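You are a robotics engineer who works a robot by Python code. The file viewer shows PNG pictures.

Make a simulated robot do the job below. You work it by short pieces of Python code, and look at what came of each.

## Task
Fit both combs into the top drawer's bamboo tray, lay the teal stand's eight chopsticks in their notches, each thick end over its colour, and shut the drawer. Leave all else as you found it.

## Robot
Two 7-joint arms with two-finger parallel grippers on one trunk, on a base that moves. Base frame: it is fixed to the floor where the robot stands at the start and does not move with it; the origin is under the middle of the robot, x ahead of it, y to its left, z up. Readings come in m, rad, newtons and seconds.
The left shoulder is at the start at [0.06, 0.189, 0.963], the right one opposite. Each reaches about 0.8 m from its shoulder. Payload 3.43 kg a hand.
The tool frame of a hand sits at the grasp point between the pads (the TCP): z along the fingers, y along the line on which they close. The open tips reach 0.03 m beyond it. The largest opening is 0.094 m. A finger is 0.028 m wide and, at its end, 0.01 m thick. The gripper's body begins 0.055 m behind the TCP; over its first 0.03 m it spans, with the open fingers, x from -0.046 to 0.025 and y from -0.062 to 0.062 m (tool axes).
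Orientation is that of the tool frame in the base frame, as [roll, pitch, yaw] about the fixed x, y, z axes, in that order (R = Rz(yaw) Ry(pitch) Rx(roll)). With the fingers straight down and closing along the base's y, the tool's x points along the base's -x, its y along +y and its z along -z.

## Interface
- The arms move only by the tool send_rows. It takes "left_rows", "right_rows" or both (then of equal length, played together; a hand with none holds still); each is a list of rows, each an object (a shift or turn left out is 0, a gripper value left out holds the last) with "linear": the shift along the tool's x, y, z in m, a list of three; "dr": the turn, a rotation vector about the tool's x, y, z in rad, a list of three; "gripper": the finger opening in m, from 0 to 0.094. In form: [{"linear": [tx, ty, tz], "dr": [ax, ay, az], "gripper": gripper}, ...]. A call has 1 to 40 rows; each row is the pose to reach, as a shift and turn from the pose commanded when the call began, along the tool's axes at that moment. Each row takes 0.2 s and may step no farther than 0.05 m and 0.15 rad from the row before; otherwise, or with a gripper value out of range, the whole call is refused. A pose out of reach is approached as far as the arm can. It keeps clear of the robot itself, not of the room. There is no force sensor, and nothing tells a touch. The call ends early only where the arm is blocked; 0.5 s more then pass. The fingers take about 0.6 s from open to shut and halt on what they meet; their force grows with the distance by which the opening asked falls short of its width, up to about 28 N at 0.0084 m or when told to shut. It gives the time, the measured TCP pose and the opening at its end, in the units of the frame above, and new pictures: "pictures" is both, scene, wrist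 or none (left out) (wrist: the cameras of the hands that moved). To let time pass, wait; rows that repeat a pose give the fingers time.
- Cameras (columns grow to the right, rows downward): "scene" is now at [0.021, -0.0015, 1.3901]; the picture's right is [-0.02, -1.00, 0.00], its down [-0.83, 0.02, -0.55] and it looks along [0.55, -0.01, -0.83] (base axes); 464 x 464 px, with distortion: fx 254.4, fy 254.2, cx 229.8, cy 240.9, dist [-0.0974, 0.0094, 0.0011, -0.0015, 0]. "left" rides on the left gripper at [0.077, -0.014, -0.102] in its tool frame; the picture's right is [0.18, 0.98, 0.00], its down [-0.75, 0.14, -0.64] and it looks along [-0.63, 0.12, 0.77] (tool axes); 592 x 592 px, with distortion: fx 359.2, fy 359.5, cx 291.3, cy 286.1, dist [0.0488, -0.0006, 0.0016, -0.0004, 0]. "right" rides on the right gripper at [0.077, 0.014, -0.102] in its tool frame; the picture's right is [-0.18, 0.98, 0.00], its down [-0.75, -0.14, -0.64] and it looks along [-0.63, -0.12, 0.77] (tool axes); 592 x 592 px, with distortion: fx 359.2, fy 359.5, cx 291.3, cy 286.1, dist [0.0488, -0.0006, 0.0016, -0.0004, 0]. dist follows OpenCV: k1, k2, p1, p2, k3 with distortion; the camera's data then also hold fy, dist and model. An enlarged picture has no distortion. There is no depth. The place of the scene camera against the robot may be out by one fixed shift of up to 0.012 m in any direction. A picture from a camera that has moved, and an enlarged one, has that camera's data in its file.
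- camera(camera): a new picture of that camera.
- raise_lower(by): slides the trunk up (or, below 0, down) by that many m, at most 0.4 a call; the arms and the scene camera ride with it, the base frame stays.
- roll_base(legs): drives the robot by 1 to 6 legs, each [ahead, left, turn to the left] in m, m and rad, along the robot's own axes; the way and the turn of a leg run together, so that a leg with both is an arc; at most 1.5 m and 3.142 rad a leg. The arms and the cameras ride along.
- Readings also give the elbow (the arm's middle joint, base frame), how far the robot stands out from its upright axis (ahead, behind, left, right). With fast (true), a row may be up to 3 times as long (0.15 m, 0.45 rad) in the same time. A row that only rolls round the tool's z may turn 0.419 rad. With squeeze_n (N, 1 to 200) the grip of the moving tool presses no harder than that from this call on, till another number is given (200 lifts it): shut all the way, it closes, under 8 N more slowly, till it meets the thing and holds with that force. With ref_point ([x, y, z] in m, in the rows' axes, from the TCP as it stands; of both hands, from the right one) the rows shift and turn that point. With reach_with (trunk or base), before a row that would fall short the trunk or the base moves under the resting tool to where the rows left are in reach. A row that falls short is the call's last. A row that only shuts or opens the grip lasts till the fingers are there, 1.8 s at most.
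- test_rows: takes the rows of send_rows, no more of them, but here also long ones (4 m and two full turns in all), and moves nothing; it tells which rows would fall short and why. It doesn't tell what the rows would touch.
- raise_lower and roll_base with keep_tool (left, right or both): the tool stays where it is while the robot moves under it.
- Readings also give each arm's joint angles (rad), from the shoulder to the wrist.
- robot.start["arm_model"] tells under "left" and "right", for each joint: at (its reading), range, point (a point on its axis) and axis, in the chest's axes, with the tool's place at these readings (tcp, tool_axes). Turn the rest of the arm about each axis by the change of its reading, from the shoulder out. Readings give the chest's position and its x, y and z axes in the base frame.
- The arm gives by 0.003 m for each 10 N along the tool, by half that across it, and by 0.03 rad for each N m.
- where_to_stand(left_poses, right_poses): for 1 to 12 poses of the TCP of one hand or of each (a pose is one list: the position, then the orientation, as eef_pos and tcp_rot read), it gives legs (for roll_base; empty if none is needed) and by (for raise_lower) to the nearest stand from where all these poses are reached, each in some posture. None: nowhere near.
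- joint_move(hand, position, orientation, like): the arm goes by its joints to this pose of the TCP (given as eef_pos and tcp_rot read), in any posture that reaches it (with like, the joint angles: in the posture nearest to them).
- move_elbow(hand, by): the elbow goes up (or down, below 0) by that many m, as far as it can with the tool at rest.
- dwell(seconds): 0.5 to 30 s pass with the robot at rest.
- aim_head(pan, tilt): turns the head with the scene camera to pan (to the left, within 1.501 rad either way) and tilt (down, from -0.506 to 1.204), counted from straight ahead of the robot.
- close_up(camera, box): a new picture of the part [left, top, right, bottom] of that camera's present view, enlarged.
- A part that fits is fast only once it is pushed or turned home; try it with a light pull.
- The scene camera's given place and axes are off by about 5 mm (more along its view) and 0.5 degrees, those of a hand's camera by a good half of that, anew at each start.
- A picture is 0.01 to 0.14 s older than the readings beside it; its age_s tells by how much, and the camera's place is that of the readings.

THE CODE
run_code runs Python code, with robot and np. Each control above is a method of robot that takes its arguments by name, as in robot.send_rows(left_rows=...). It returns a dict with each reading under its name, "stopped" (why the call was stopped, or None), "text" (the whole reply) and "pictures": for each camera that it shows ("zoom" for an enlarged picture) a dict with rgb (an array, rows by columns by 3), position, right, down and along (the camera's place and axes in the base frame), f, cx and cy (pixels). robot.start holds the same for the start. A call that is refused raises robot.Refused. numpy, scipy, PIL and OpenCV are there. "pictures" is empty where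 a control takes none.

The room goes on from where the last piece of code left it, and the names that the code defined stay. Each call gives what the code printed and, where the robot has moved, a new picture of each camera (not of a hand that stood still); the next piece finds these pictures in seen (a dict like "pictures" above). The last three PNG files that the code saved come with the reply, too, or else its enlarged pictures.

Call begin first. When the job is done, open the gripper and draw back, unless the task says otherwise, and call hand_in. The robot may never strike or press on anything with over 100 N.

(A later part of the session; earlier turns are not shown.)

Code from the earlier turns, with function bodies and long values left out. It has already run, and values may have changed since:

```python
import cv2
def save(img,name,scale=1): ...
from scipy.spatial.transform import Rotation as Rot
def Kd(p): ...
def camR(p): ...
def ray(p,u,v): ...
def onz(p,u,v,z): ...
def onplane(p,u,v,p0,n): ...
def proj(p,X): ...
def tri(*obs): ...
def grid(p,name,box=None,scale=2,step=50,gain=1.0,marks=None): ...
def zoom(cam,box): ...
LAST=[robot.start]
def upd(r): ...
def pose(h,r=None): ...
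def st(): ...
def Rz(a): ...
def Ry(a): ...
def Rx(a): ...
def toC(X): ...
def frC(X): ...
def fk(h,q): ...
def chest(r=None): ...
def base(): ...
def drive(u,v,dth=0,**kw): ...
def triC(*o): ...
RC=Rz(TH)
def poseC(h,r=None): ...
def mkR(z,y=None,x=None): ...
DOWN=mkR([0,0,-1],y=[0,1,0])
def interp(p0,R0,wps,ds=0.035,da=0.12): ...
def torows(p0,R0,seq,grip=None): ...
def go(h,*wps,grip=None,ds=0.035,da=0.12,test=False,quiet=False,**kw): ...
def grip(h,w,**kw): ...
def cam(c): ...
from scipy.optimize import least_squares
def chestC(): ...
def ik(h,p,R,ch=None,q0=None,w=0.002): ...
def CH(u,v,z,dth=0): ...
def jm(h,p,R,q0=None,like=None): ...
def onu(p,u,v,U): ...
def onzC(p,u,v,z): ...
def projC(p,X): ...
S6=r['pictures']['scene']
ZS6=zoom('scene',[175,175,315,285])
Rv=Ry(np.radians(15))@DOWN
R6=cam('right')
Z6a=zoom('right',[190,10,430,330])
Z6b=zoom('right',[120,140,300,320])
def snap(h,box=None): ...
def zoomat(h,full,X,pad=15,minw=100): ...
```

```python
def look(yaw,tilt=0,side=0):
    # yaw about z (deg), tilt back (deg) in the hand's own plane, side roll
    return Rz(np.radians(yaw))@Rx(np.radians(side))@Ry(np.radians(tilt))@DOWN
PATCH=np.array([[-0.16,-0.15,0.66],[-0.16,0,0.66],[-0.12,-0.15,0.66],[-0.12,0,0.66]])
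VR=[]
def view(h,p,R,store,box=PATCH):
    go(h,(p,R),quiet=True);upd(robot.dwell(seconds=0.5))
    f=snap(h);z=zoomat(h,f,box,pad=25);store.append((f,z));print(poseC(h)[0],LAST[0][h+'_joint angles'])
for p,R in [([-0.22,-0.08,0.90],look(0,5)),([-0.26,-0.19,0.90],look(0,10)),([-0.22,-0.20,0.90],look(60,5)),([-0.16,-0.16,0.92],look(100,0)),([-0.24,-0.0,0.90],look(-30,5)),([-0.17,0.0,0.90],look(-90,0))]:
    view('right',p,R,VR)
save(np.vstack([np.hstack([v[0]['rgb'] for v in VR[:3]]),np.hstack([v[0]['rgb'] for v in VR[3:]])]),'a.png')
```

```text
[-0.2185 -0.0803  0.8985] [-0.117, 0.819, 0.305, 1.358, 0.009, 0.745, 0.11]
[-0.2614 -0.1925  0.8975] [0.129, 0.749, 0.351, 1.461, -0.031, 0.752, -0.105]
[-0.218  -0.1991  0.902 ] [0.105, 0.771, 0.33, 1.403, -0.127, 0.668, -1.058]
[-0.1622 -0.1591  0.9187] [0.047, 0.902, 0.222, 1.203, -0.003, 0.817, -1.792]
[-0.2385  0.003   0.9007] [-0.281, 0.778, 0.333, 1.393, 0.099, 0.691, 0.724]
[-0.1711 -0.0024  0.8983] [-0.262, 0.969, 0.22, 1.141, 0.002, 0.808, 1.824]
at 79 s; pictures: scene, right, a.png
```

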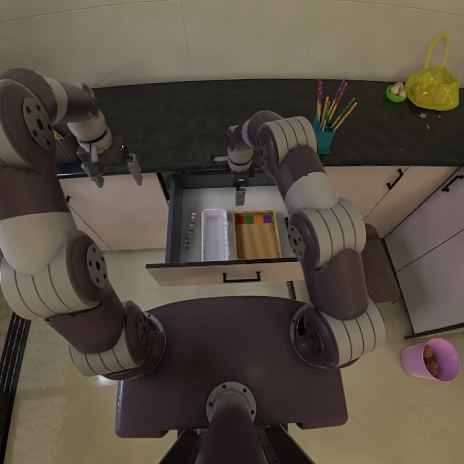

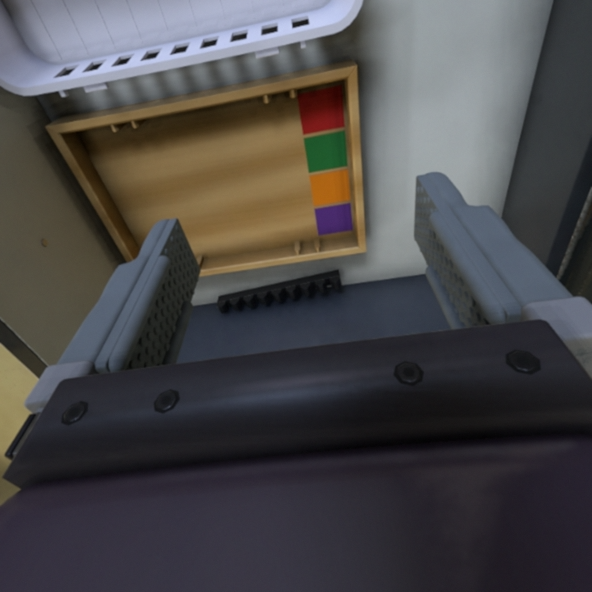

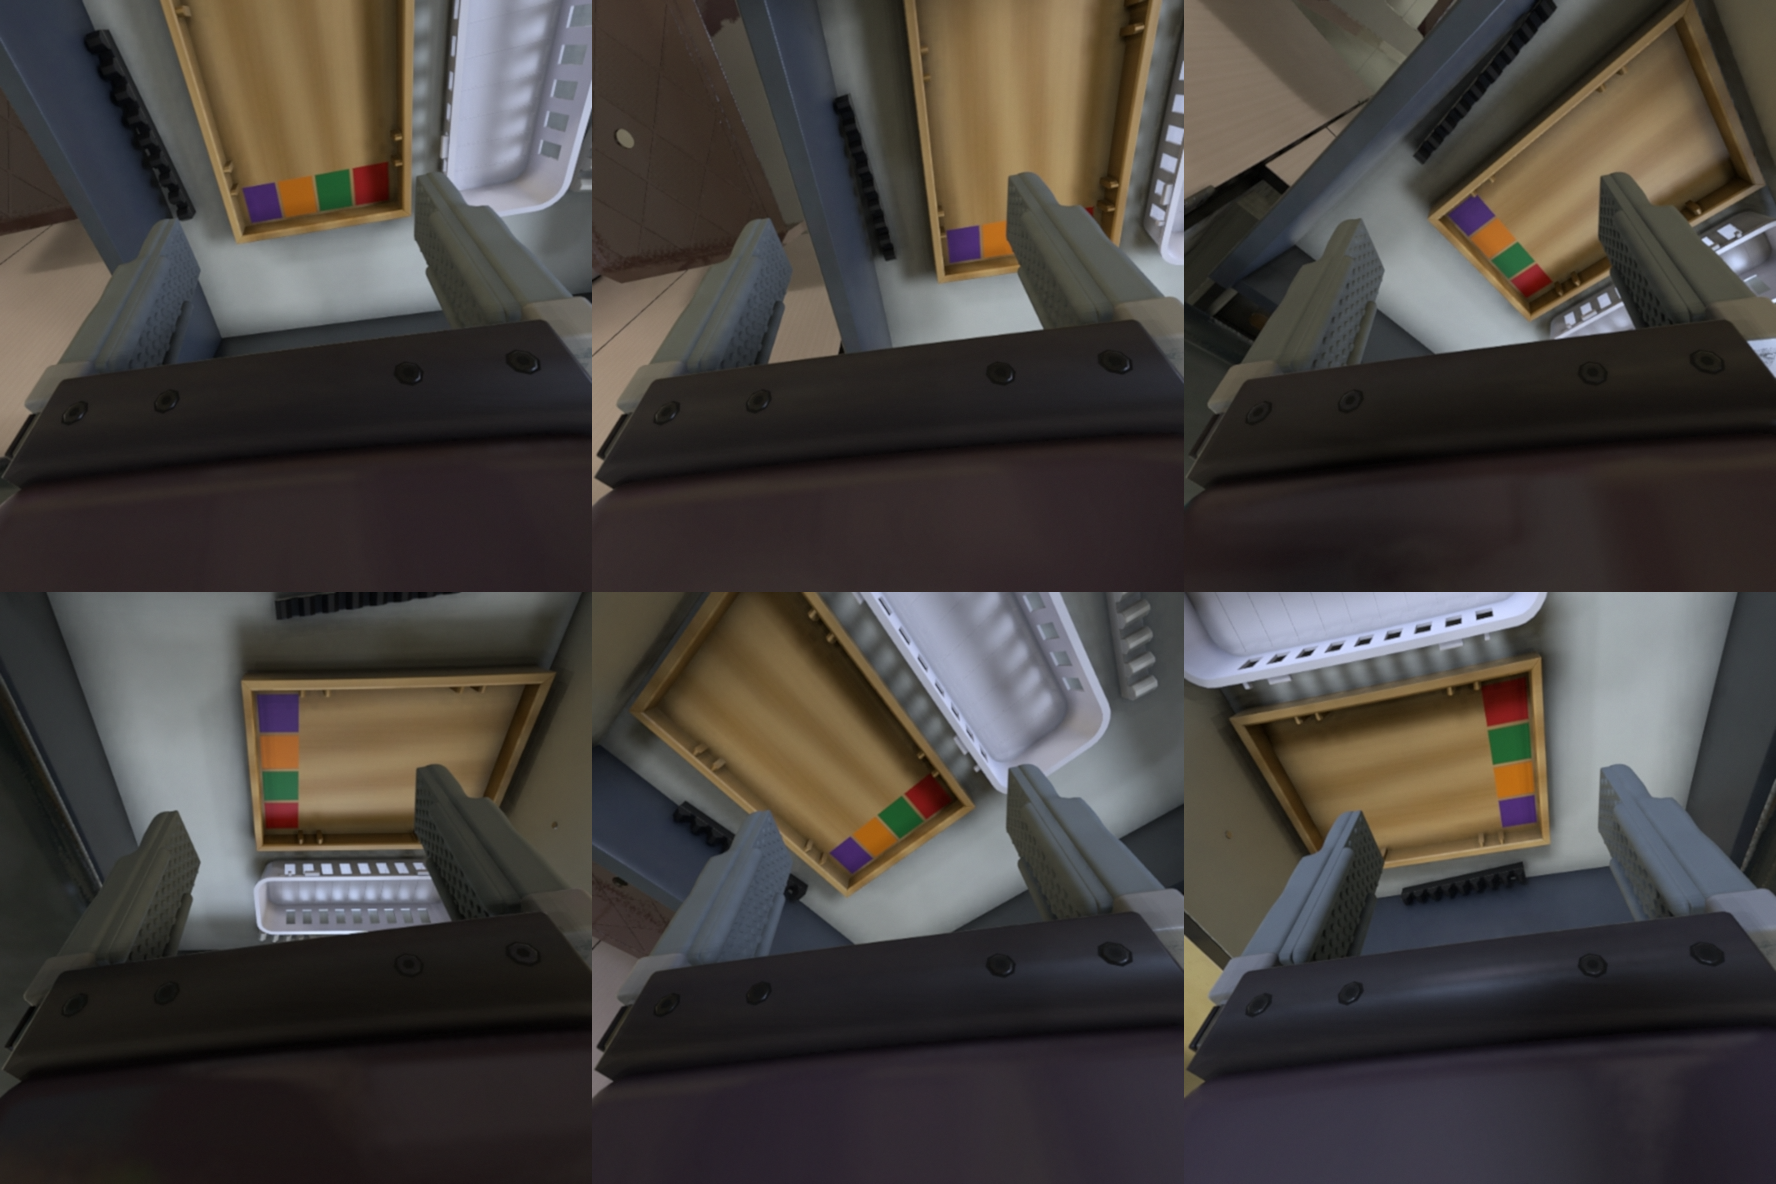

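```python
ZB=snap('right',[200,210,360,370]);grid(ZB,'b.png',scale=1.7,gain=1.8)
def colmask(img,c):
    hsv=cv2.cvtColor(cv2.GaussianBlur(img,(0,0),1.0),cv2.COLOR_RGB2HSV).astype(int);H,Sa,V=hsv[...,0],hsv[...,1],hsv[...,2]
    if c=='red': m=((H<6)|(H>170))&(Sa>130)&(V>35)
    if c=='green': m=(H>50)&(H<85)&(Sa>90)&(V>30)
    if c=='purple': m=(H>122)&(H<150)&(Sa>85)&(V>35)
    if c=='orange': m=(H>8)&(H<20)&(Sa>185)&(V>70)
    return m.astype(np.uint8)
def quad(img,c):
    m=cv2.morphologyEx(colmask(img,c),cv2.MORPH_OPEN,np.ones((5,5)))
    cs,_=cv2.findContours(m,cv2.RETR_EXTERNAL,cv2.CHAIN_APPROX_NONE)
    if not cs: return None
    ct=max(cs,key=cv2.contourArea)
    if cv2.contourArea(ct)<300: return None
    ap=cv2.approxPolyDP(ct,0.04*cv2.arcLength(ct,True),True)[:,0].astype(float)
    if len(ap)!=4: return None
    f=img.astype(np.float32);ch=f/(f.sum(2,keepdims=True)+1e-3);ch=cv2.GaussianBlur(ch,(0,0),0.8)
    from scipy.ndimage import map_coordinates as mc
    lines=[];cen=ap.mean(0)
    for i in range(4):
        a,b=ap[i],ap[(i+1)%4];t=(b-a)/np.linalg.norm(b-a);nn=np.array([t[1],-t[0]]);nn*=np.sign(nn@(a-cen));P=[]
        for s in np.linspace(0.2,0.8,15):
            d=np.arange(-6,6.1,0.5);xy=a+(b-a)*s+d[:,None]*nn
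            v=np.stack([mc(ch[...,k],[xy[:,1],xy[:,0]],order=1,mode='nearest') for k in range(3)],1)
            dist=np.linalg.norm(v-v[:3].mean(0),axis=1);g=np.gradient(dist);j=np.argmax(g[2:-2])+2
            w=np.clip(g[j-2:j+3],0,None);P.append(a+(b-a)*s+nn*(w@d[j-2:j+3])/w.sum())
        l=cv2.fitLine(np.array(P,np.float32),cv2.DIST_HUBER,0,0.01,0.01).ravel();lines.append(np.cross([l[2],l[3],1],[l[2]+l[0],l[3]+l[1],1]))
    Q=[np.cross(lines[i-1],lines[i]) for i in range(4)];return np.array([q[:2]/q[2] for q in Q])
ims=[]
for f,z in VR:
    z['q']={c:quad(z['rgb'],c) for c in ['red','green','purple']}
    ims.append(grid(z,None,scale=1,step=0,marks=[p for q in z['q'].values() if q is not None for p in q]))
save(np.vstack([np.hstack(ims[:3]),np.hstack(ims[3:])]),'a.png')
```

```text
at 79 s; pictures: b.png, a.png
```

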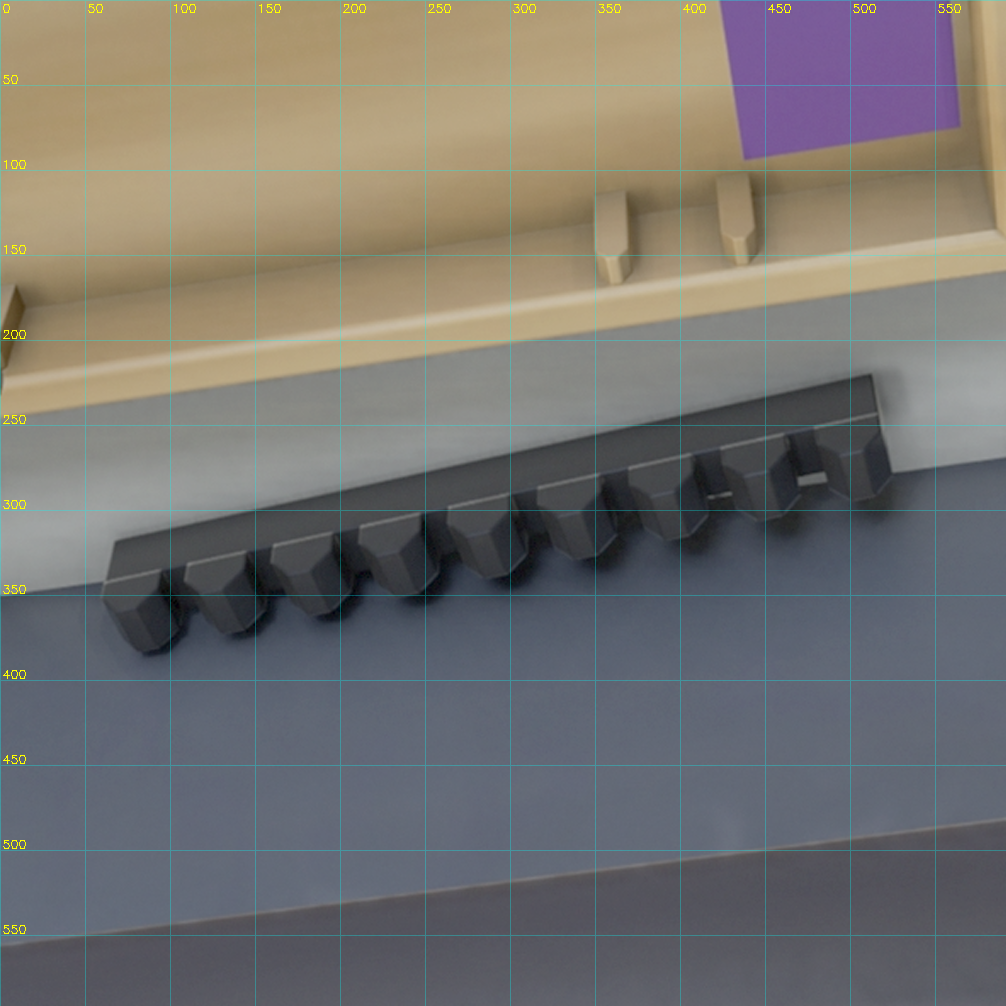

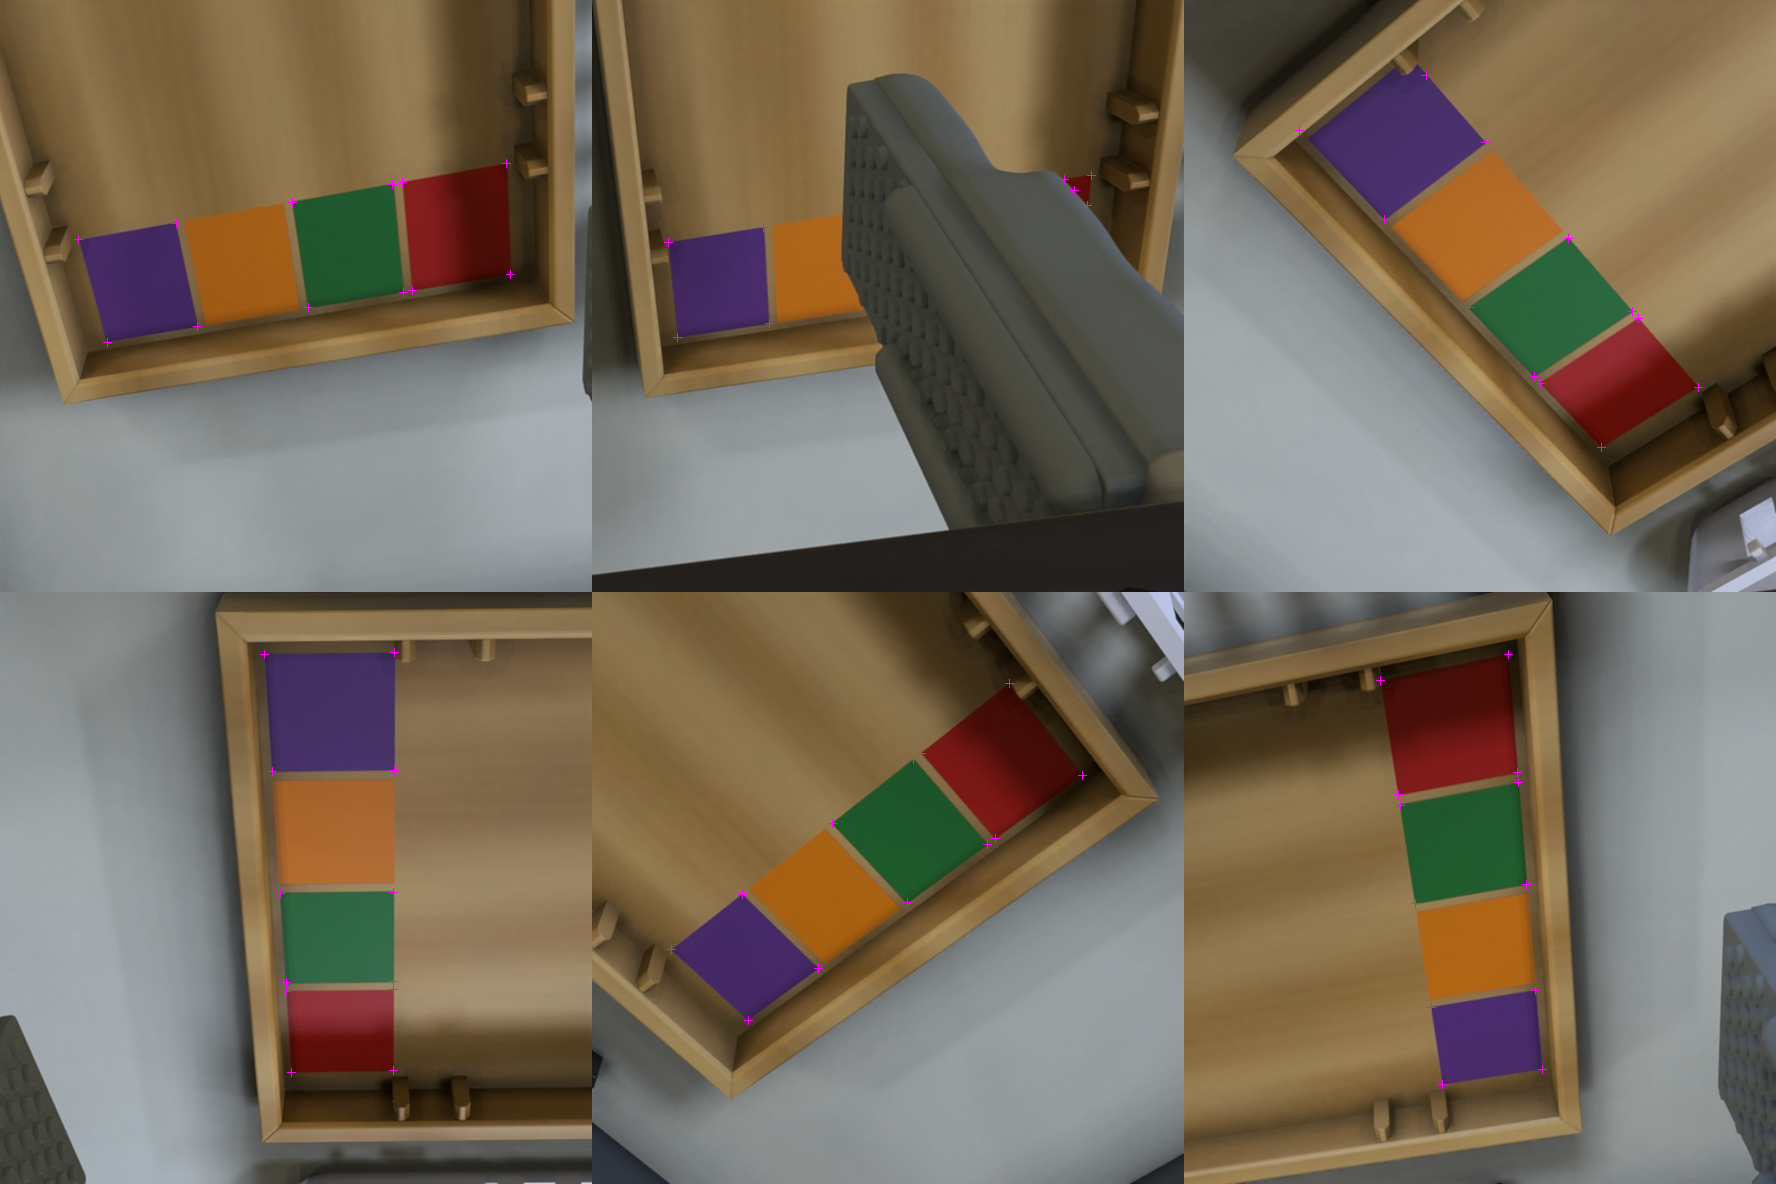

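```python
def aimed(R,target,dist,px=(300,150),h='right'):
    # tool position such that target is seen at pixel px at distance dist
    f=VR[0][0] if h=='right' else VL0
    tp,tR=f['tool'];o,w=ray(f,*px);o=tR.T@(o-tp);w=tR.T@w
    return np.array(target)-R@(o+w*dist)
PC=[-0.14,-0.08,0.66]
for R,d in [(look(0,-20),0.43),(look(0,15,25),0.38),(look(0,15,-25),0.38),(look(80,15),0.40),(look(-80,20),0.40),(look(0,10),0.34)]:
    p=aimed(R,PC,d);q,e,m=ik('right',p,R);print(p,round(e,4),round(m,2))
    if e<0.002 and p[2]>0.865 and p[0]<-0.1: view('right',p,R,VR)
for f,z in VR[6:]: z['q']={c:quad(z['rgb'],c) for c in ['red','green','purple']}
ims=[grid(z,None,scale=1,step=0,marks=[p for q in z['q'].values() if q is not None for p in q]) for f,z in VR[6:]]
while len(ims)<6: ims.append(ims[0]*0)
save(np.vstack([np.hstack(ims[:3]),np.hstack(ims[3:])]),'a.png',0.7)
```

```text
[-0.3056 -0.0775  0.9241] 0.0 0.35
[-0.3063 -0.0754  0.9273] [-0.194, 0.045, 1.004, 1.712, -1.075, 0.072, 1.255]
[-0.1204 -0.19    0.8973] 0.0298 0.05
[-0.1204  0.0311  0.8968] 0.112 0.02
[-0.1382 -0.0619  0.9414] 0.0265 0.02
[-0.1313 -0.1217  0.9388] 0.0259 0.02
[-0.1367 -0.0809  0.8828] 0.0318 0.02
at 83 s; pictures: scene, right, a.png
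```

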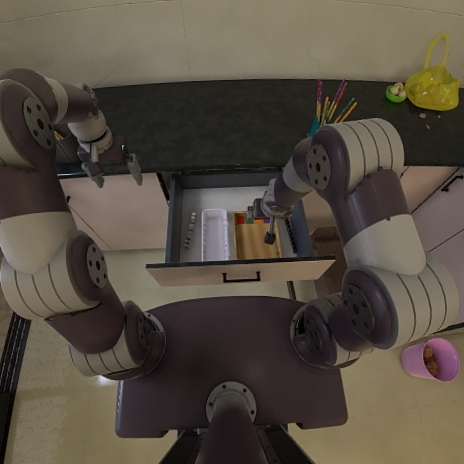

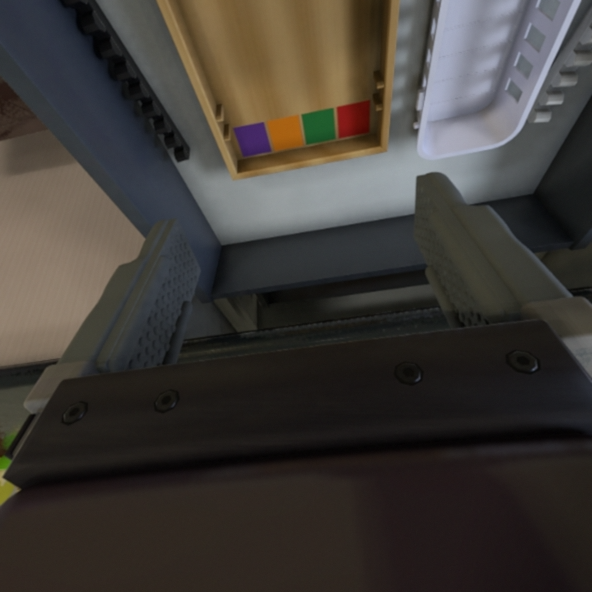

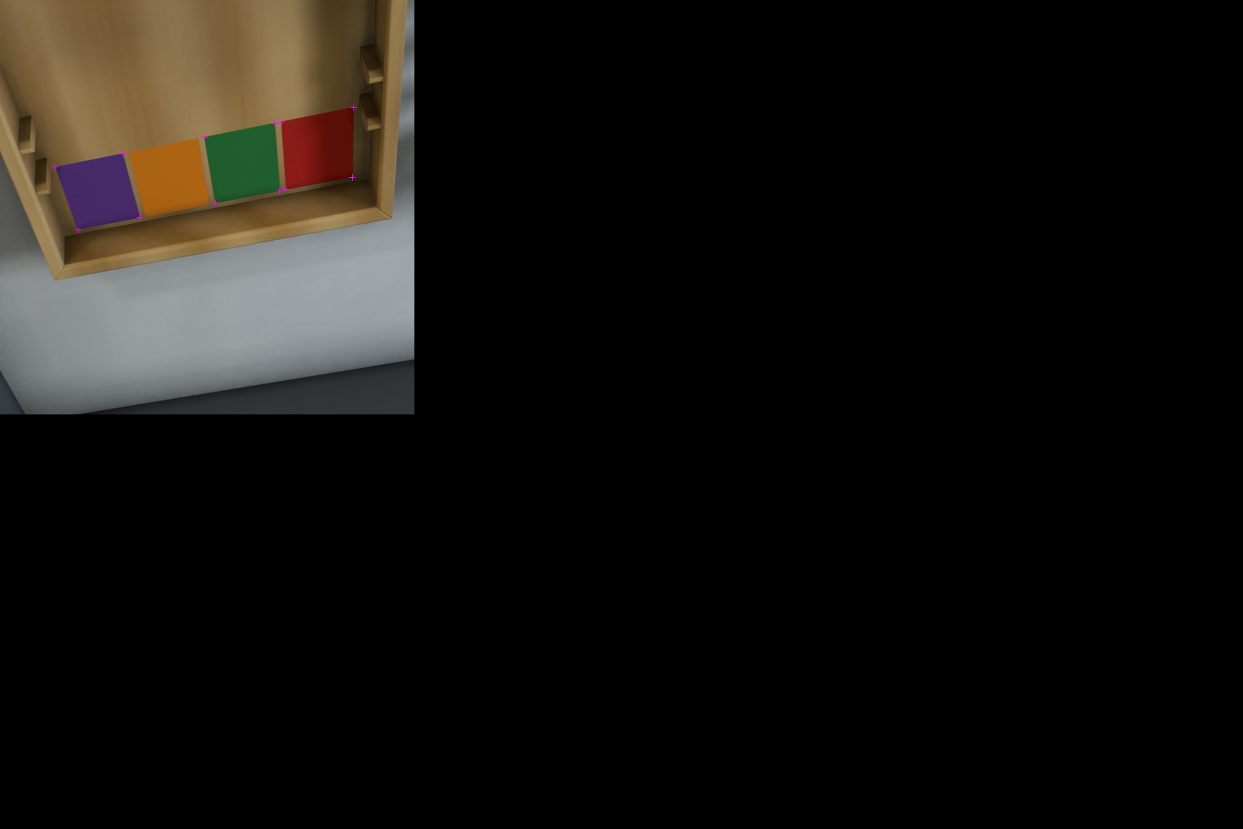

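```python
for p,R in [([-0.27,-0.08,0.90],look(0,8)),([-0.24,-0.18,0.90],look(0,0,25)),([-0.24,-0.0,0.90],look(0,0,-22))]:
    q,e,m=ik('right',p,R);print(p,round(e,4),round(m,2))
    if e<0.002: view('right',p,R,VR)
for f,z in VR[7:]: z['q']={c:quad(z['rgb'],c) for c in ['red','green','purple']}
for f,z in VR:
    tp,tR=f['tool'];print(tR.T@(f['position']-tp),np.degrees(Rot.from_matrix(tR.T@camR(f)).as_rotvec()))
def order(p,q,z0=0.655):
    X=np.array([onzC(p,u,v,z0) for u,v in q]);c=X.mean(0)
    return q[np.argsort([(x[0]>c[0])*2+(x[1]>c[1]) for x in X])],X[np.argsort([(x[0]>c[0])*2+(x[1]>c[1]) for x in X])]
OBS=[]
for i,(f,z) in enumerate(VR):
    for k,c in enumerate(['red','green','purple']):
        q=z['q'][c]
        if q is None or (i==1 and c=='red') or (i==2 and c=='purple'): continue
        q,X=order(z,q)
        if not(0.028<X[2,0]-X[0,0]<0.042 and 0.028<X[1,1]-X[0,1]<0.042): print('skip',i,c);continue
        for j in range(4): OBS.append((i,k*4+j,q[j],X[j]))
def camC(p): return toC(p['position']),RC.T@camR(p)
def ba(VV,OBS,npt):
    X0=np.array([np.mean([o[3] for o in OBS if o[1]==j],0) for j in range(npt)]);nv=len(VV)
    def res(x):
        he=x[:6];dv=x[6:6+6*nv].reshape(nv,6);X=x[6+6*nv:].reshape(-1,3);out=[he[:3]/0.003,he[3:]/0.006,(dv[:,:3]/0.0007).ravel(),(dv[:,3:]/0.002).ravel()]
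        cams=[]
        for i,(f,z) in enumerate(VV):
            c,R=camC(z);cams.append((c+R@he[:3]+dv[i,:3],Rot.from_rotvec(dv[i,3:]).as_matrix()@R@Rot.from_rotvec(he[3:]).as_matrix()))
        for i,j,uv,_ in OBS:
            z=VV[i][1];c,R=cams[i];Y=R.T@(X[j]-c);out.append((np.array([z['f']*Y[0]/Y[2]+z['cx'],z['f']*Y[1]/Y[2]+z['cy']])-uv)/0.7)
        return np.concatenate(out)
    s=least_squares(res,np.r_[np.zeros(6+6*nv),X0.ravel()],x_scale=0.001,loss='soft_l1',f_scale=2)
    cov=np.linalg.inv(s.jac.T@s.jac);sd=np.sqrt(np.diag(cov))
    print('he',s.x[:6],'sd',sd[:6]);print(np.round(s.x[6:6+6*nv].reshape(nv,6)*1000,1));print('rms px',0.7*np.sqrt(np.mean(s.fun[6+6*nv:]**2)));print(s.x[6+6*nv:].reshape(-1,3),sd[-3:])
    return s.x[:6],s.x[6:6+6*nv].reshape(nv,6),s.x[6+6*nv:].reshape(-1,3)
he,dv,XP=ba(VR,OBS,12)
```

```text
[-0.27, -0.08, 0.9] 0.0 0.32
[-0.269  -0.0818  0.8994] [-0.122, 0.777, 0.225, 1.621, 0.033, 0.656, 0.093]
[-0.24, -0.18, 0.9] 0.0 0.18
[-0.2396 -0.1801  0.8994] [0.3, 0.836, 0.258, 1.499, 0.604, 0.78, -0.789]
[-0.24, -0.0, 0.9] 0.0001 0.09
[-0.2407 -0.0007  0.9002] [-0.463, 0.92, 0.183, 1.407, -0.459, 0.857, 0.803]
[ 0.0771  0.0138 -0.1006] [-29.1187 -34.9583  96.0451]
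[ 0.0767  0.0145 -0.1026] [-29.1612 -34.6872  96.1153]
[ 0.075   0.0155 -0.1011] [-28.8031 -34.951   96.1604]
[ 0.0775  0.0151 -0.102 ] [-28.8914 -34.9577  95.9539]
[ 0.0752  0.0136 -0.1018] [-28.9879 -34.9615  96.0287]
[ 0.0784  0.0155 -0.1037] [-28.8971 -34.7844  96.0766]
[ 0.076   0.0123 -0.1011] [-28.9732 -34.8134  96.1197]
[ 0.0764  0.0143 -0.1019] [-28.8975 -34.9728  96.1508]
[ 0.0785  0.0141 -0.1046] [-29.0231 -34.9538  96.0436]
[ 0.0781  0.0163 -0.1013] [-28.997  -34.9066  96.0524]
he [-0.0021 -0.0011  0.0018 -0.0026 -0.0006  0.0011] sd [0.0011 0.0011 0.0019 0.0023 0.0031 0.0036]
[[ 0.1  0.   0.4  0.1 -0.7 -0. ]
 [ 0.  -0.   0.  -0.1 -0.1 -0.2]
 [-0.2 -0.1  0.1  0.3  0.6 -0.1]
 [ 0.4 -0.  -0.  -0.  -0.8 -0.7]
 [-0.5  0.5  0.   0.9  1.4  0.7]
 [ 0.1 -0.7 -0.2 -1.4 -0.4 -0.1]
 [-0.4 -0.   0.2  0.1  0.2  0.3]
 [-0.   0.4  0.1  1.1 -0.2  0.9]
 [ 0.4  0.2 -0.9 -1.   0.1 -0. ]
 [ 0.1 -0.3  0.1 -0.6 -0.4 -0.9]]
rms px 0.17877040743288972
[[-0.1672 -0.0364  0.6414]
 [-0.1671 -0.0016  0.6413]
 [-0.1278 -0.0365  0.6414]
 [-0.1275 -0.0016  0.6412]
 [-0.1673 -0.0741  0.6416]
 [-0.1672 -0.0398  0.6415]
 [-0.128  -0.0743  0.6414]
 [-0.1278 -0.0399  0.6414]
 [-0.1678 -0.1503  0.6416]
 [-0.1675 -0.1154  0.6416]
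 [-0.128  -0.1504  0.6417]
 [-0.1281 -0.1156  0.6416]] [0.0006 0.0005 0.0017]
at 90 s; pictures: scene, right, 100_zoom.png, 104_zoom.png, 108_zoom.png
```

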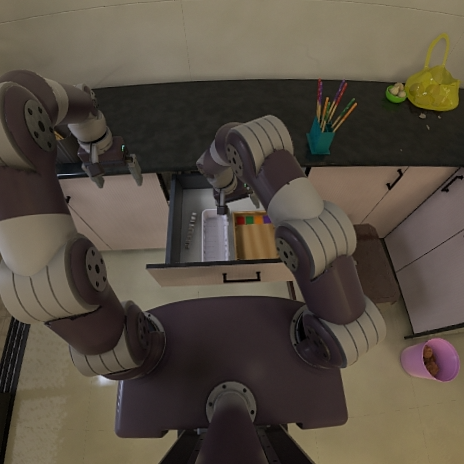

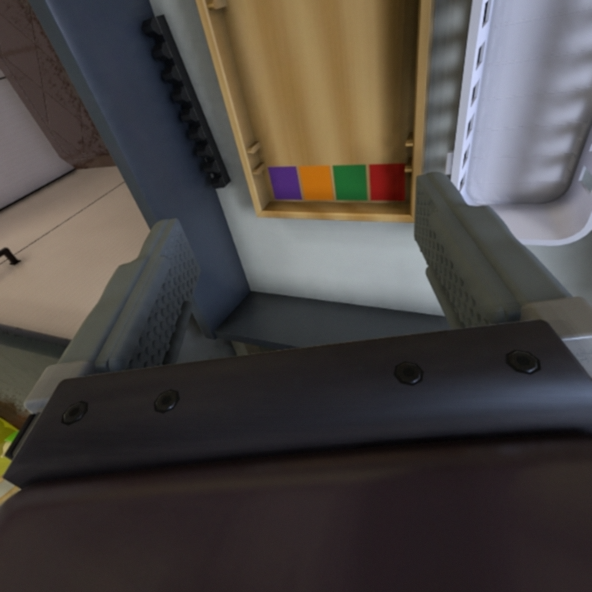

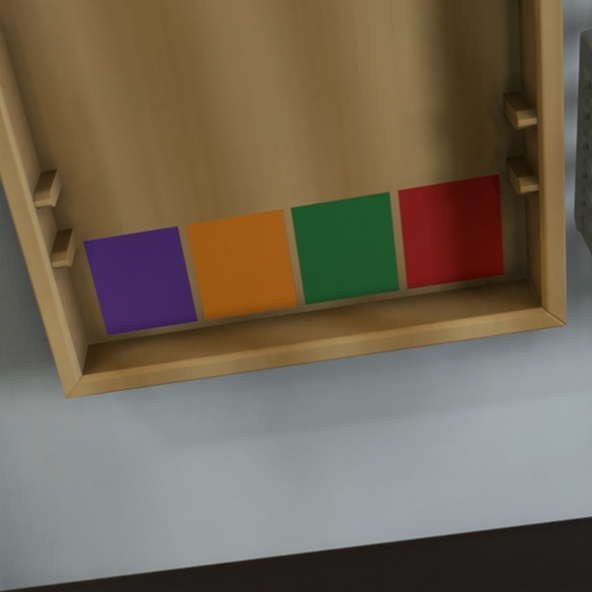

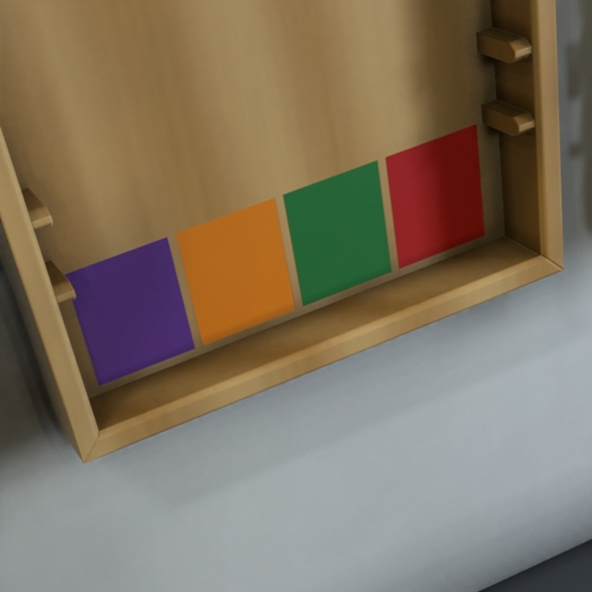

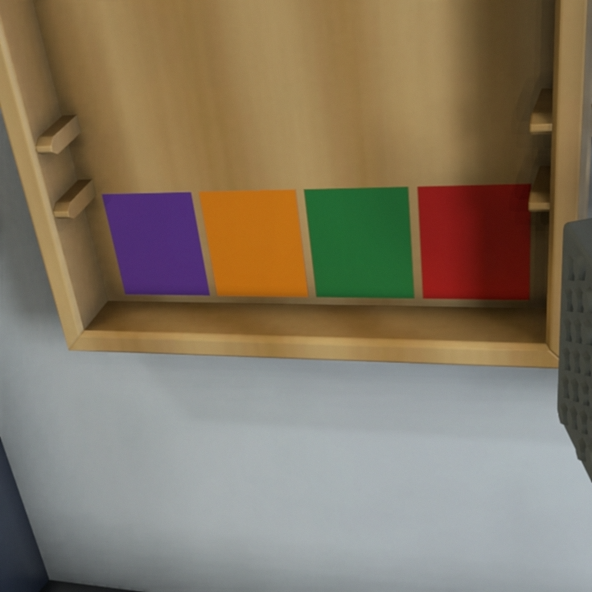

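```python
def ba(VV,OBS,npt,sp=0.0007,sr=0.002):
    X0=np.array([np.mean([o[3] for o in OBS if o[1]==j],0) for j in range(npt)]);nv=len(VV)
    C0=[camC(z) for f,z in VV]
    def res(x):
        he=x[:6];dv=x[6:6+6*nv].reshape(nv,6);X=x[6+6*nv:].reshape(-1,3);out=[he[:3]/0.003,he[3:]/0.006,(dv[:,:3]/sp).ravel(),(dv[:,3:]/sr).ravel()]
        cams=[(c+R@he[:3]+dv[i,:3],Rot.from_rotvec(dv[i,3:]).as_matrix()@R@Rot.from_rotvec(he[3:]).as_matrix()) for i,(c,R) in enumerate(C0)]
        for i,j,uv,_ in OBS:
            z=VV[i][1];c,R=cams[i];Y=R.T@(X[j]-c);out.append((np.array([z['f']*Y[0]/Y[2]+z['cx'],z['f']*Y[1]/Y[2]+z['cy']])-uv)/0.3)
        return np.concatenate(out)
    s=least_squares(res,np.r_[np.zeros(6+6*nv),X0.ravel()],x_scale=0.001,loss='soft_l1',f_scale=2)
    cov=np.linalg.inv(s.jac.T@s.jac);sd=np.sqrt(np.diag(cov))
    ev=s.cost+0.5*np.linalg.slogdet(s.jac.T@s.jac)[1]+3*nv*np.log(sp*sr)
    print('sp',sp,'sr',sr,'negev',round(ev,1),'he',s.x[:6],'sd',sd[:6],'rms px',0.3*np.sqrt(np.mean(s.fun[6+6*nv:]**2)),'X0',s.x[6+6*nv:9+6*nv])
    return s.x[:6],s.x[6:6+6*nv].reshape(nv,6),s.x[6+6*nv:].reshape(-1,3)
for sp,sr in [(0.00005,0.0001),(0.0002,0.0005),(0.0004,0.001),(0.0001,0.0015),(0.0007,0.0003),(0.0007,0.002)]:
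    ba(VR,OBS,12,sp,sr)
```

```text
sp 5e-05 sr 0.0001 negev 691.7 he [-0.0024 -0.0002  0.002  -0.001   0.0005 -0.0007] sd [0.0004 0.0003 0.0002 0.0008 0.0011 0.0006] rms px 0.2599612578334149 X0 [-0.1676 -0.0367  0.6424]
sp 0.0002 sr 0.0005 negev 513.0 he [-0.0023 -0.0014  0.0026 -0.0025  0.0001  0.0004] sd [0.0005 0.0005 0.0007 0.001  0.0014 0.0015] rms px 0.1876883208835263 X0 [-0.1674 -0.0365  0.6413]
sp 0.0004 sr 0.001 negev 501.3 he [-0.0025 -0.0015  0.0025 -0.003   0.0005  0.0018] sd [0.0007 0.0007 0.0012 0.0013 0.0019 0.0022] rms px 0.16430241159459033 X0 [-0.1673 -0.0365  0.6413]
sp 0.0001 sr 0.0015 negev 518.1 he [-0.0013 -0.0022  0.0035 -0.0033 -0.0027  0.0019] sd [0.0006 0.0006 0.0012 0.0014 0.002  0.0024] rms px 0.21947278764113187 X0 [-0.1668 -0.0366  0.6403]
sp 0.0007 sr 0.0003 negev 499.5 he [-0.0024 -0.0012  0.0021 -0.0023  0.      0.0025] sd [0.0006 0.0008 0.0015 0.0009 0.0016 0.0022] rms px 0.16888463916863564 X0 [-0.1672 -0.0364  0.6415]
sp 0.0007 sr 0.002 negev 507.7 he [-0.0028 -0.0014  0.0019 -0.0034  0.0009  0.0024] sd [0.0008 0.0009 0.0018 0.0017 0.0024 0.0029] rms px 0.15475582769586824 X0 [-0.1672 -0.0364  0.6417]
at 90 s; pictures: none, as the robot has not moved
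```

```python
HE={'right':np.array([-0.0025,-0.0014,0.0023,-0.0027,0.0003,0.0018]),'left':np.zeros(6)}
def fix(p,h='right',dv=None):
    if p.get('fixed'): return p
    R=camR(p);he=HE[h];p['raw']=(np.array(p['position']),R.copy())
    c=p['position']+R@he[:3];R=R@Rot.from_rotvec(he[3:]).as_matrix()
    if dv is not None: c=c+RC@dv[:3];R=Rot.from_rotvec(RC@dv[3:]).as_matrix()@R
    p['position']=c;p['right'],p['down'],p['along']=R.T;p['fixed']=True;return p
he,dv,XP=ba(VR,OBS,12,0.0004,0.0008);HE['right']=he
MOUNT={'right':(np.mean([f['tool'][1].T@(f['position']-f['tool'][0]) for f,z in VR],0),Rot.from_matrix([f['tool'][1].T@camR(f) for f,z in VR]).mean().as_matrix())}
print(MOUNT)
for i,(f,z) in enumerate(VR): fix(f,dv=dv[i]);fix(z,dv=dv[i])
fix(ZB,dv=dv[5]);fix(Z6a);fix(Z6b);fix(R6)
_snap=snap
def snap(h,box=None):
    p=_snap(h,box)
    return fix(p,h) if h!='scene' else p
Z=[v[1] for v in VR]
print('far R outer',triC((Z[0],65,403),(Z[2],1234-1184,155),(Z[3],217,613-592),(Z[4],732-592,1099-592),(Z[5],1581-1184,1132-592)))
print('far L outer',triC((Z[0],573,322),(Z[2],1613-1184,534),(Z[3],263,1141-592),(Z[4],1158-592,798-592),(Z[5],1552-1184,598-592)))
print('far R inner floor',triC((Z[7],88,346),(Z[9],108,301),(Z[8],93,397)))
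print('far L inner floor',triC((Z[7],526,281),(Z[8],506,237)))
print('comb far bottom inner',triC((ZB,513,220),(Z6b,355,499)))
print('comb near bottom inner',triC((ZB,68,318),(Z6b,186,63)))
print('comb far tooth top',triC((ZB,497,270),(Z6b,334,507)))
def ortho(p,z,box,res=0.0005,gain=1.3,step=0.01,lab=5):
    u0,u1,v0,v1=box;U=np.arange(u1,u0,-res);V=np.arange(v1,v0,-res)
    UU,VV=np.meshgrid(U,V,indexing='ij');X=np.stack([UU,VV,UU*0+z],-1).reshape(-1,3)
    uv=projC(p,X).reshape(len(U),len(V),2).astype(np.float32)
    im=cv2.remap(p['rgb'],uv[...,0],uv[...,1],cv2.INTER_CUBIC);im=(255*(im/255.)**(1/gain)).astype(np.uint8);ov=im.copy()
    for k in range(int(np.ceil(u0/step)),int(u1/step)+1):
        y=int(round((u1-k*step)/res));cv2.line(ov,(0,y),(im.shape[1],y),(0,255,255) if k%lab else (255,0,0),1)
    for k in range(int(np.ceil(v0/step)),int(np.floor(v1/step))+1):
        x=int(round((v1-k*step)/res));cv2.line(ov,(x,0),(x,im.shape[0]),(0,255,255) if k%lab else (255,0,0),1)
    im=cv2.addWeighted(ov,0.25,im,0.75,0)
    for k in range(int(np.ceil(u0/step)),int(u1/step)+1):
        if k%lab==0: cv2.putText(im,'%.3f'%(k*step),(2,int(round((u1-k*step)/res))-2),0,0.4,(255,255,0),1)
    for k in range(int(np.ceil(v0/step)),int(np.floor(v1/step))+1):
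        if k%lab==0: cv2.putText(im,'%.3f'%(k*step),(int(round((v1-k*step)/res))+2,12),0,0.4,(255,255,0),1)
    return im
save(np.hstack([ortho(VR[1][0],0.636,[-0.42,-0.05,-0.30,0.03]),ortho(R6,0.636,[-0.42,-0.05,-0.30,0.03])]),'a.png')
```

```text
sp 0.0004 sr 0.0008 negev 500.4 he [-0.0025 -0.0015  0.0025 -0.0028  0.0005  0.0016] sd [0.0006 0.0006 0.0011 0.0012 0.0018 0.0021] rms px 0.1655596519322864 X0 [-0.1673 -0.0365  0.6414]
{'right': (array([ 0.0769,  0.0145, -0.1021]), array([[-0.1845, -0.7536, -0.6309],
       [ 0.9828, -0.1417, -0.1182],
       [-0.0003, -0.6419,  0.7668]]))}
far R outer (array([-0.1177, -0.166 ,  0.6653]), array([0.0003, 0.0004, 0.0004, 0.0004, 0.0004]))
far L outer (array([-0.1169,  0.0147,  0.6644]), array([0.0005, 0.001 , 0.0003, 0.0002, 0.0007]))
far R inner floor (array([-0.1288, -0.1553,  0.6487]), array([0.0017, 0.001 , 0.0008]))
far L inner floor (array([-0.1249,  0.0057,  0.6437]), array([0.0001, 0.0001]))
comb far bottom inner (array([-0.1493, -0.2081,  0.6366]), array([0., 0.]))
comb near bottom inner (array([-0.312 , -0.2225,  0.6378]), array([0.0001, 0.0001]))
comb far tooth top (array([-0.1574, -0.2091,  0.66  ]), array([0.0004, 0.0004]))
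at 90 s; pictures: a.png
```

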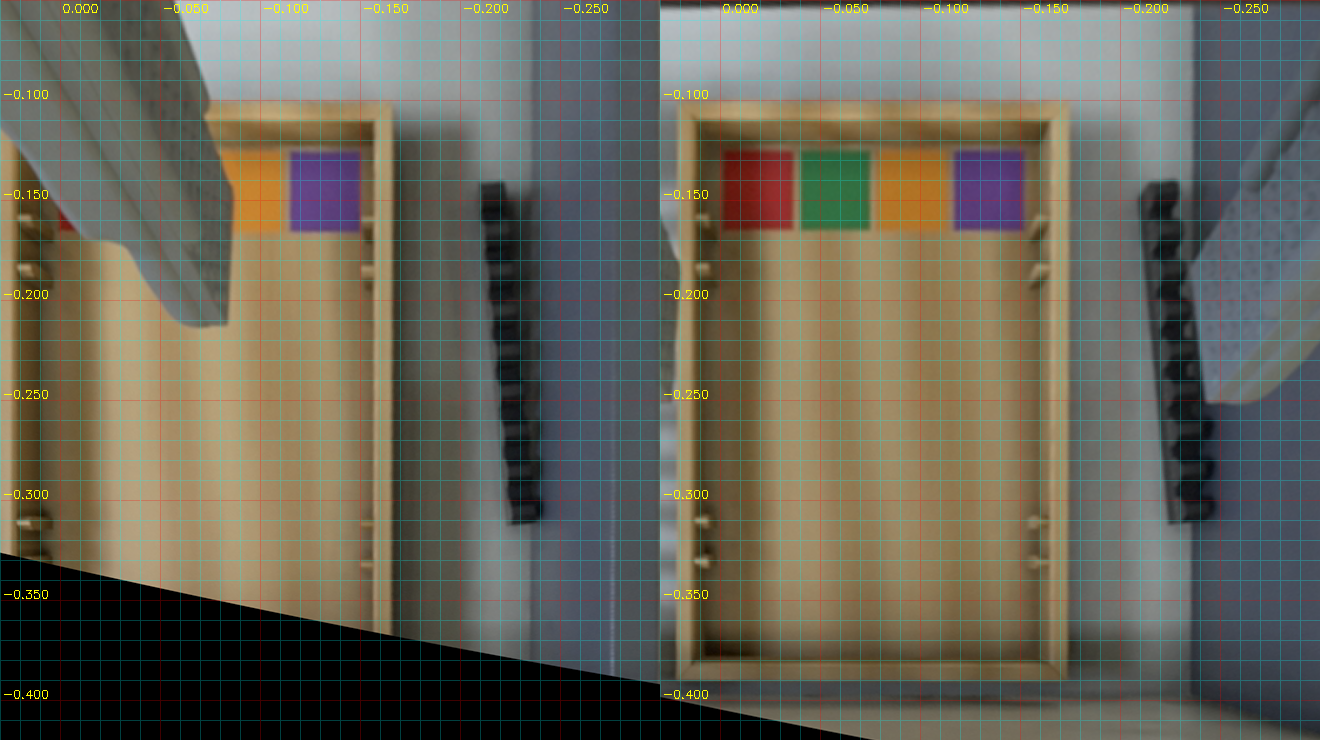

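```python
def onv(p,u,v,V): return toC(onplane(p,u,v,frC([0,V,0]),RC[:,1]))
print('wall top',onv(ZB,300,517,-0.2355),onv(ZB,10,554,-0.2355),'floor line',onzC(ZB,560,272,0.6365),onzC(ZB,20,347,0.6365))
sc=toC(S6['position']);print(sc)
p=np.array([-0.22,-0.02,1.08]);d=(p-sc)/np.linalg.norm(p-sc)
for zz in [[0.3,1,0],[0.6,0.6,0.3]]:
    zz=np.array(zz,float);zz-=d*(zz@d)
    R=mkR(zz,x=d);print(R[:,2],ik('right',p,R,q0=[0.5,0.5,0.5,1.5,1.2,-1.2,0]),ik('right',p,R,q0=[0.5,0.5,0.5,1.5,-1.2,-1.2,0]))
```

```text
wall top [-0.2271 -0.2355  0.7325] [-0.32   -0.2355  0.7333] floor line [-0.1352 -0.2342  0.6365] [-0.3346 -0.234   0.6365]
[-0.714   0.0514  1.569 ]
[0.2141 0.974  0.0741] (array([ 0.2062,  0.3881,  1.2345,  0.8524, -1.5192, -1.6255, -0.126 ]), np.float64(1.2142458454217623e-05), np.float64(0.381628414261294)) (array([ 0.2062,  0.6625,  0.6048,  1.4115, -1.5314, -1.6348, -0.33  ]), np.float64(1.6769965499456072e-05), np.float64(0.3723373757011508))
[0.5546 0.6941 0.4589] (array([ 0.0812,  0.4007,  1.3993,  0.9925, -0.8715, -1.8372, -0.3651]), np.float64(3.3881131237339324e-05), np.float64(0.1699391192401445)) (array([ 0.0813,  0.5426,  1.1047,  1.2617, -0.8997, -1.9109, -0.4595]), np.float64(4.1867234196568684e-05), np.float64(0.09626272281989512))
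at 90 s; pictures: none, as the robot has not moved
```

```python
zz=np.array([0.3,1,0.]);zz-=d*(zz@d);Rp=mkR(zz,x=d)
go('right',([-0.26,-0.10,1.02],look(0,0)),quiet=True)
jm('right',p,Rp,q0=[0.2,0.6,0.6,1.4,-1.5,-1.6,-0.3])
upd(robot.dwell(seconds=0.5))
def orthoT(pic,tool,plane,off,box,res=0.00025,gain=1.5):
    tp,tR=tool;a0,a1,b0,b1=box;A=np.arange(a0,a1,res);B=np.arange(b0,b1,res);BB,AA=np.meshgrid(B,A,indexing='ij')
    X=np.stack([AA*0+off,AA,BB],-1) if plane=='x' else (np.stack([AA,AA*0+off,BB],-1) if plane=='y' else np.stack([BB,AA,AA*0+off],-1))
    uv=proj(pic,X.reshape(-1,3)@tR.T+tp).reshape(len(B),len(A),2).astype(np.float32)
    im=cv2.remap(pic['rgb'],uv[...,0],uv[...,1],cv2.INTER_CUBIC);im=(255*(im/255.)**(1/gain)).astype(np.uint8);ov=im.copy()
    for k in range(int(np.ceil(a0*100)),int(a1*100)+1):
        x=int(round((k/100-a0)/res));cv2.line(ov,(x,0),(x,len(B)),(0,255,255) if k else (255,0,0),1)
    for k in range(int(np.ceil(b0*100)),int(b1*100)+1):
        y=int(round((k/100-b0)/res));cv2.line(ov,(0,y),(len(A),y),(0,255,255) if k else (255,0,0),1)
    im=cv2.addWeighted(ov,0.3,im,0.7,0)
    for k in range(int(np.ceil(a0*100)),int(a1*100)+1): cv2.putText(im,str(k*10),(int(round((k/100-a0)/res))+1,10),0,0.35,(255,255,0),1)
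    for k in range(int(np.ceil(b0*100)),int(b1*100)+1): cv2.putText(im,str(k*10),(1,int(round((k/100-b0)/res))-1),0,0.35,(255,255,0),1)
    return im
f=snap('scene');tp,tR=pose('right')
zz_=zoomat('scene',f,toC(np.array([[0,0.08,0.05],[0,-0.08,0.05],[0,0.08,-0.16],[0,-0.08,-0.16]])@tR.T+tp),pad=3,minw=70)
a=orthoT(zz_,(tp,tR),'x',0,[-0.08,0.08,-0.16,0.05])
save(a,'a.png')
```

```text
ik [ 0.21  0.65  0.63  1.39 -1.53 -1.64 -0.32] 0.0 0.37
right at [-0.22   -0.0205  1.0795] deg [-0.04  0.29 -0.12] [0.209, 0.656, 0.565, 1.454, -1.534, -1.634, -0.325] trunk 1.1442
at 95 s; pictures: scene, right, a.png
```

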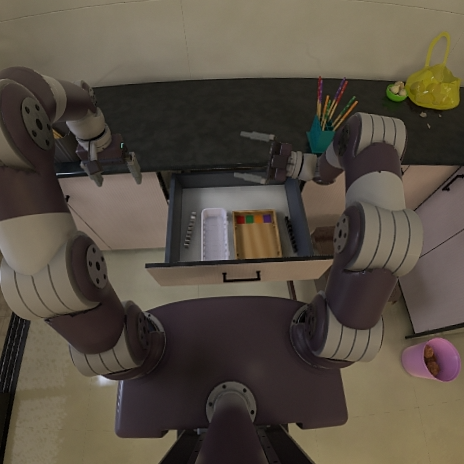

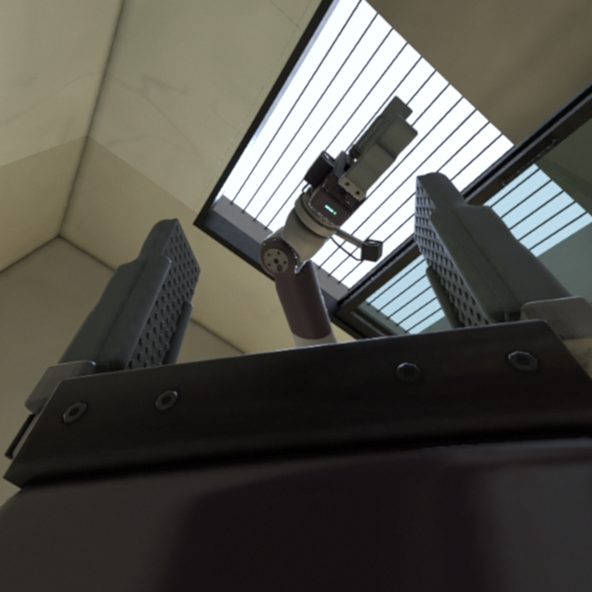

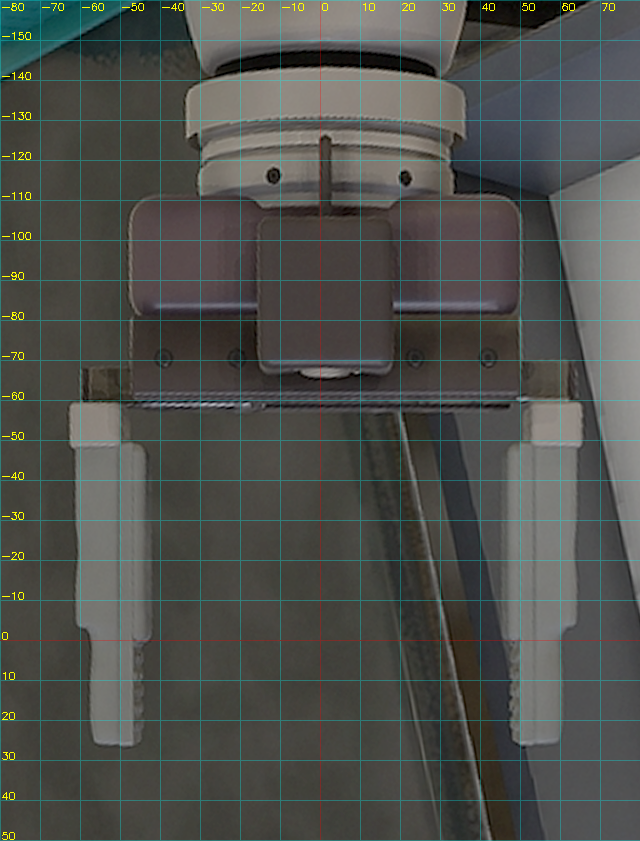

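```python
Rq=Rp@Rz(np.pi/2)
print(Rq[:,0])
if Rq[2,0]<0: Rq=Rp@Rz(-np.pi/2)
go('right',(p,Rq),grip=0.0)
upd(robot.dwell(seconds=0.5))
f=snap('scene');tp,tR=pose('right')
zz_=zoomat('scene',f,toC(np.array([[0.11,0,0.05],[-0.06,0,0.05],[0.11,0,-0.16],[-0.06,0,-0.16]])@tR.T+tp),pad=3,minw=70)
a=orthoT(zz_,(tp,tR),'y',0,[-0.06,0.12,-0.16,0.05])
FCL=snap('right');ZCL=snap('right',[200,160,400,360])
save(a,'a.png');grid(ZCL,'b.png',scale=1.3,gain=1.5)
```

```text
[-0.674   0.2022 -0.7105]
right at [-0.2193 -0.0193  1.0806] err [0.7 0.7 0.6] deg [-0.15 -0.12 -0.15] w 0.0001 q [0.208, 0.548, 0.789, 1.281, -1.529, -1.63, -1.845] trunk 1.1442
at 99 s; pictures: scene, right, a.png, b.png
```

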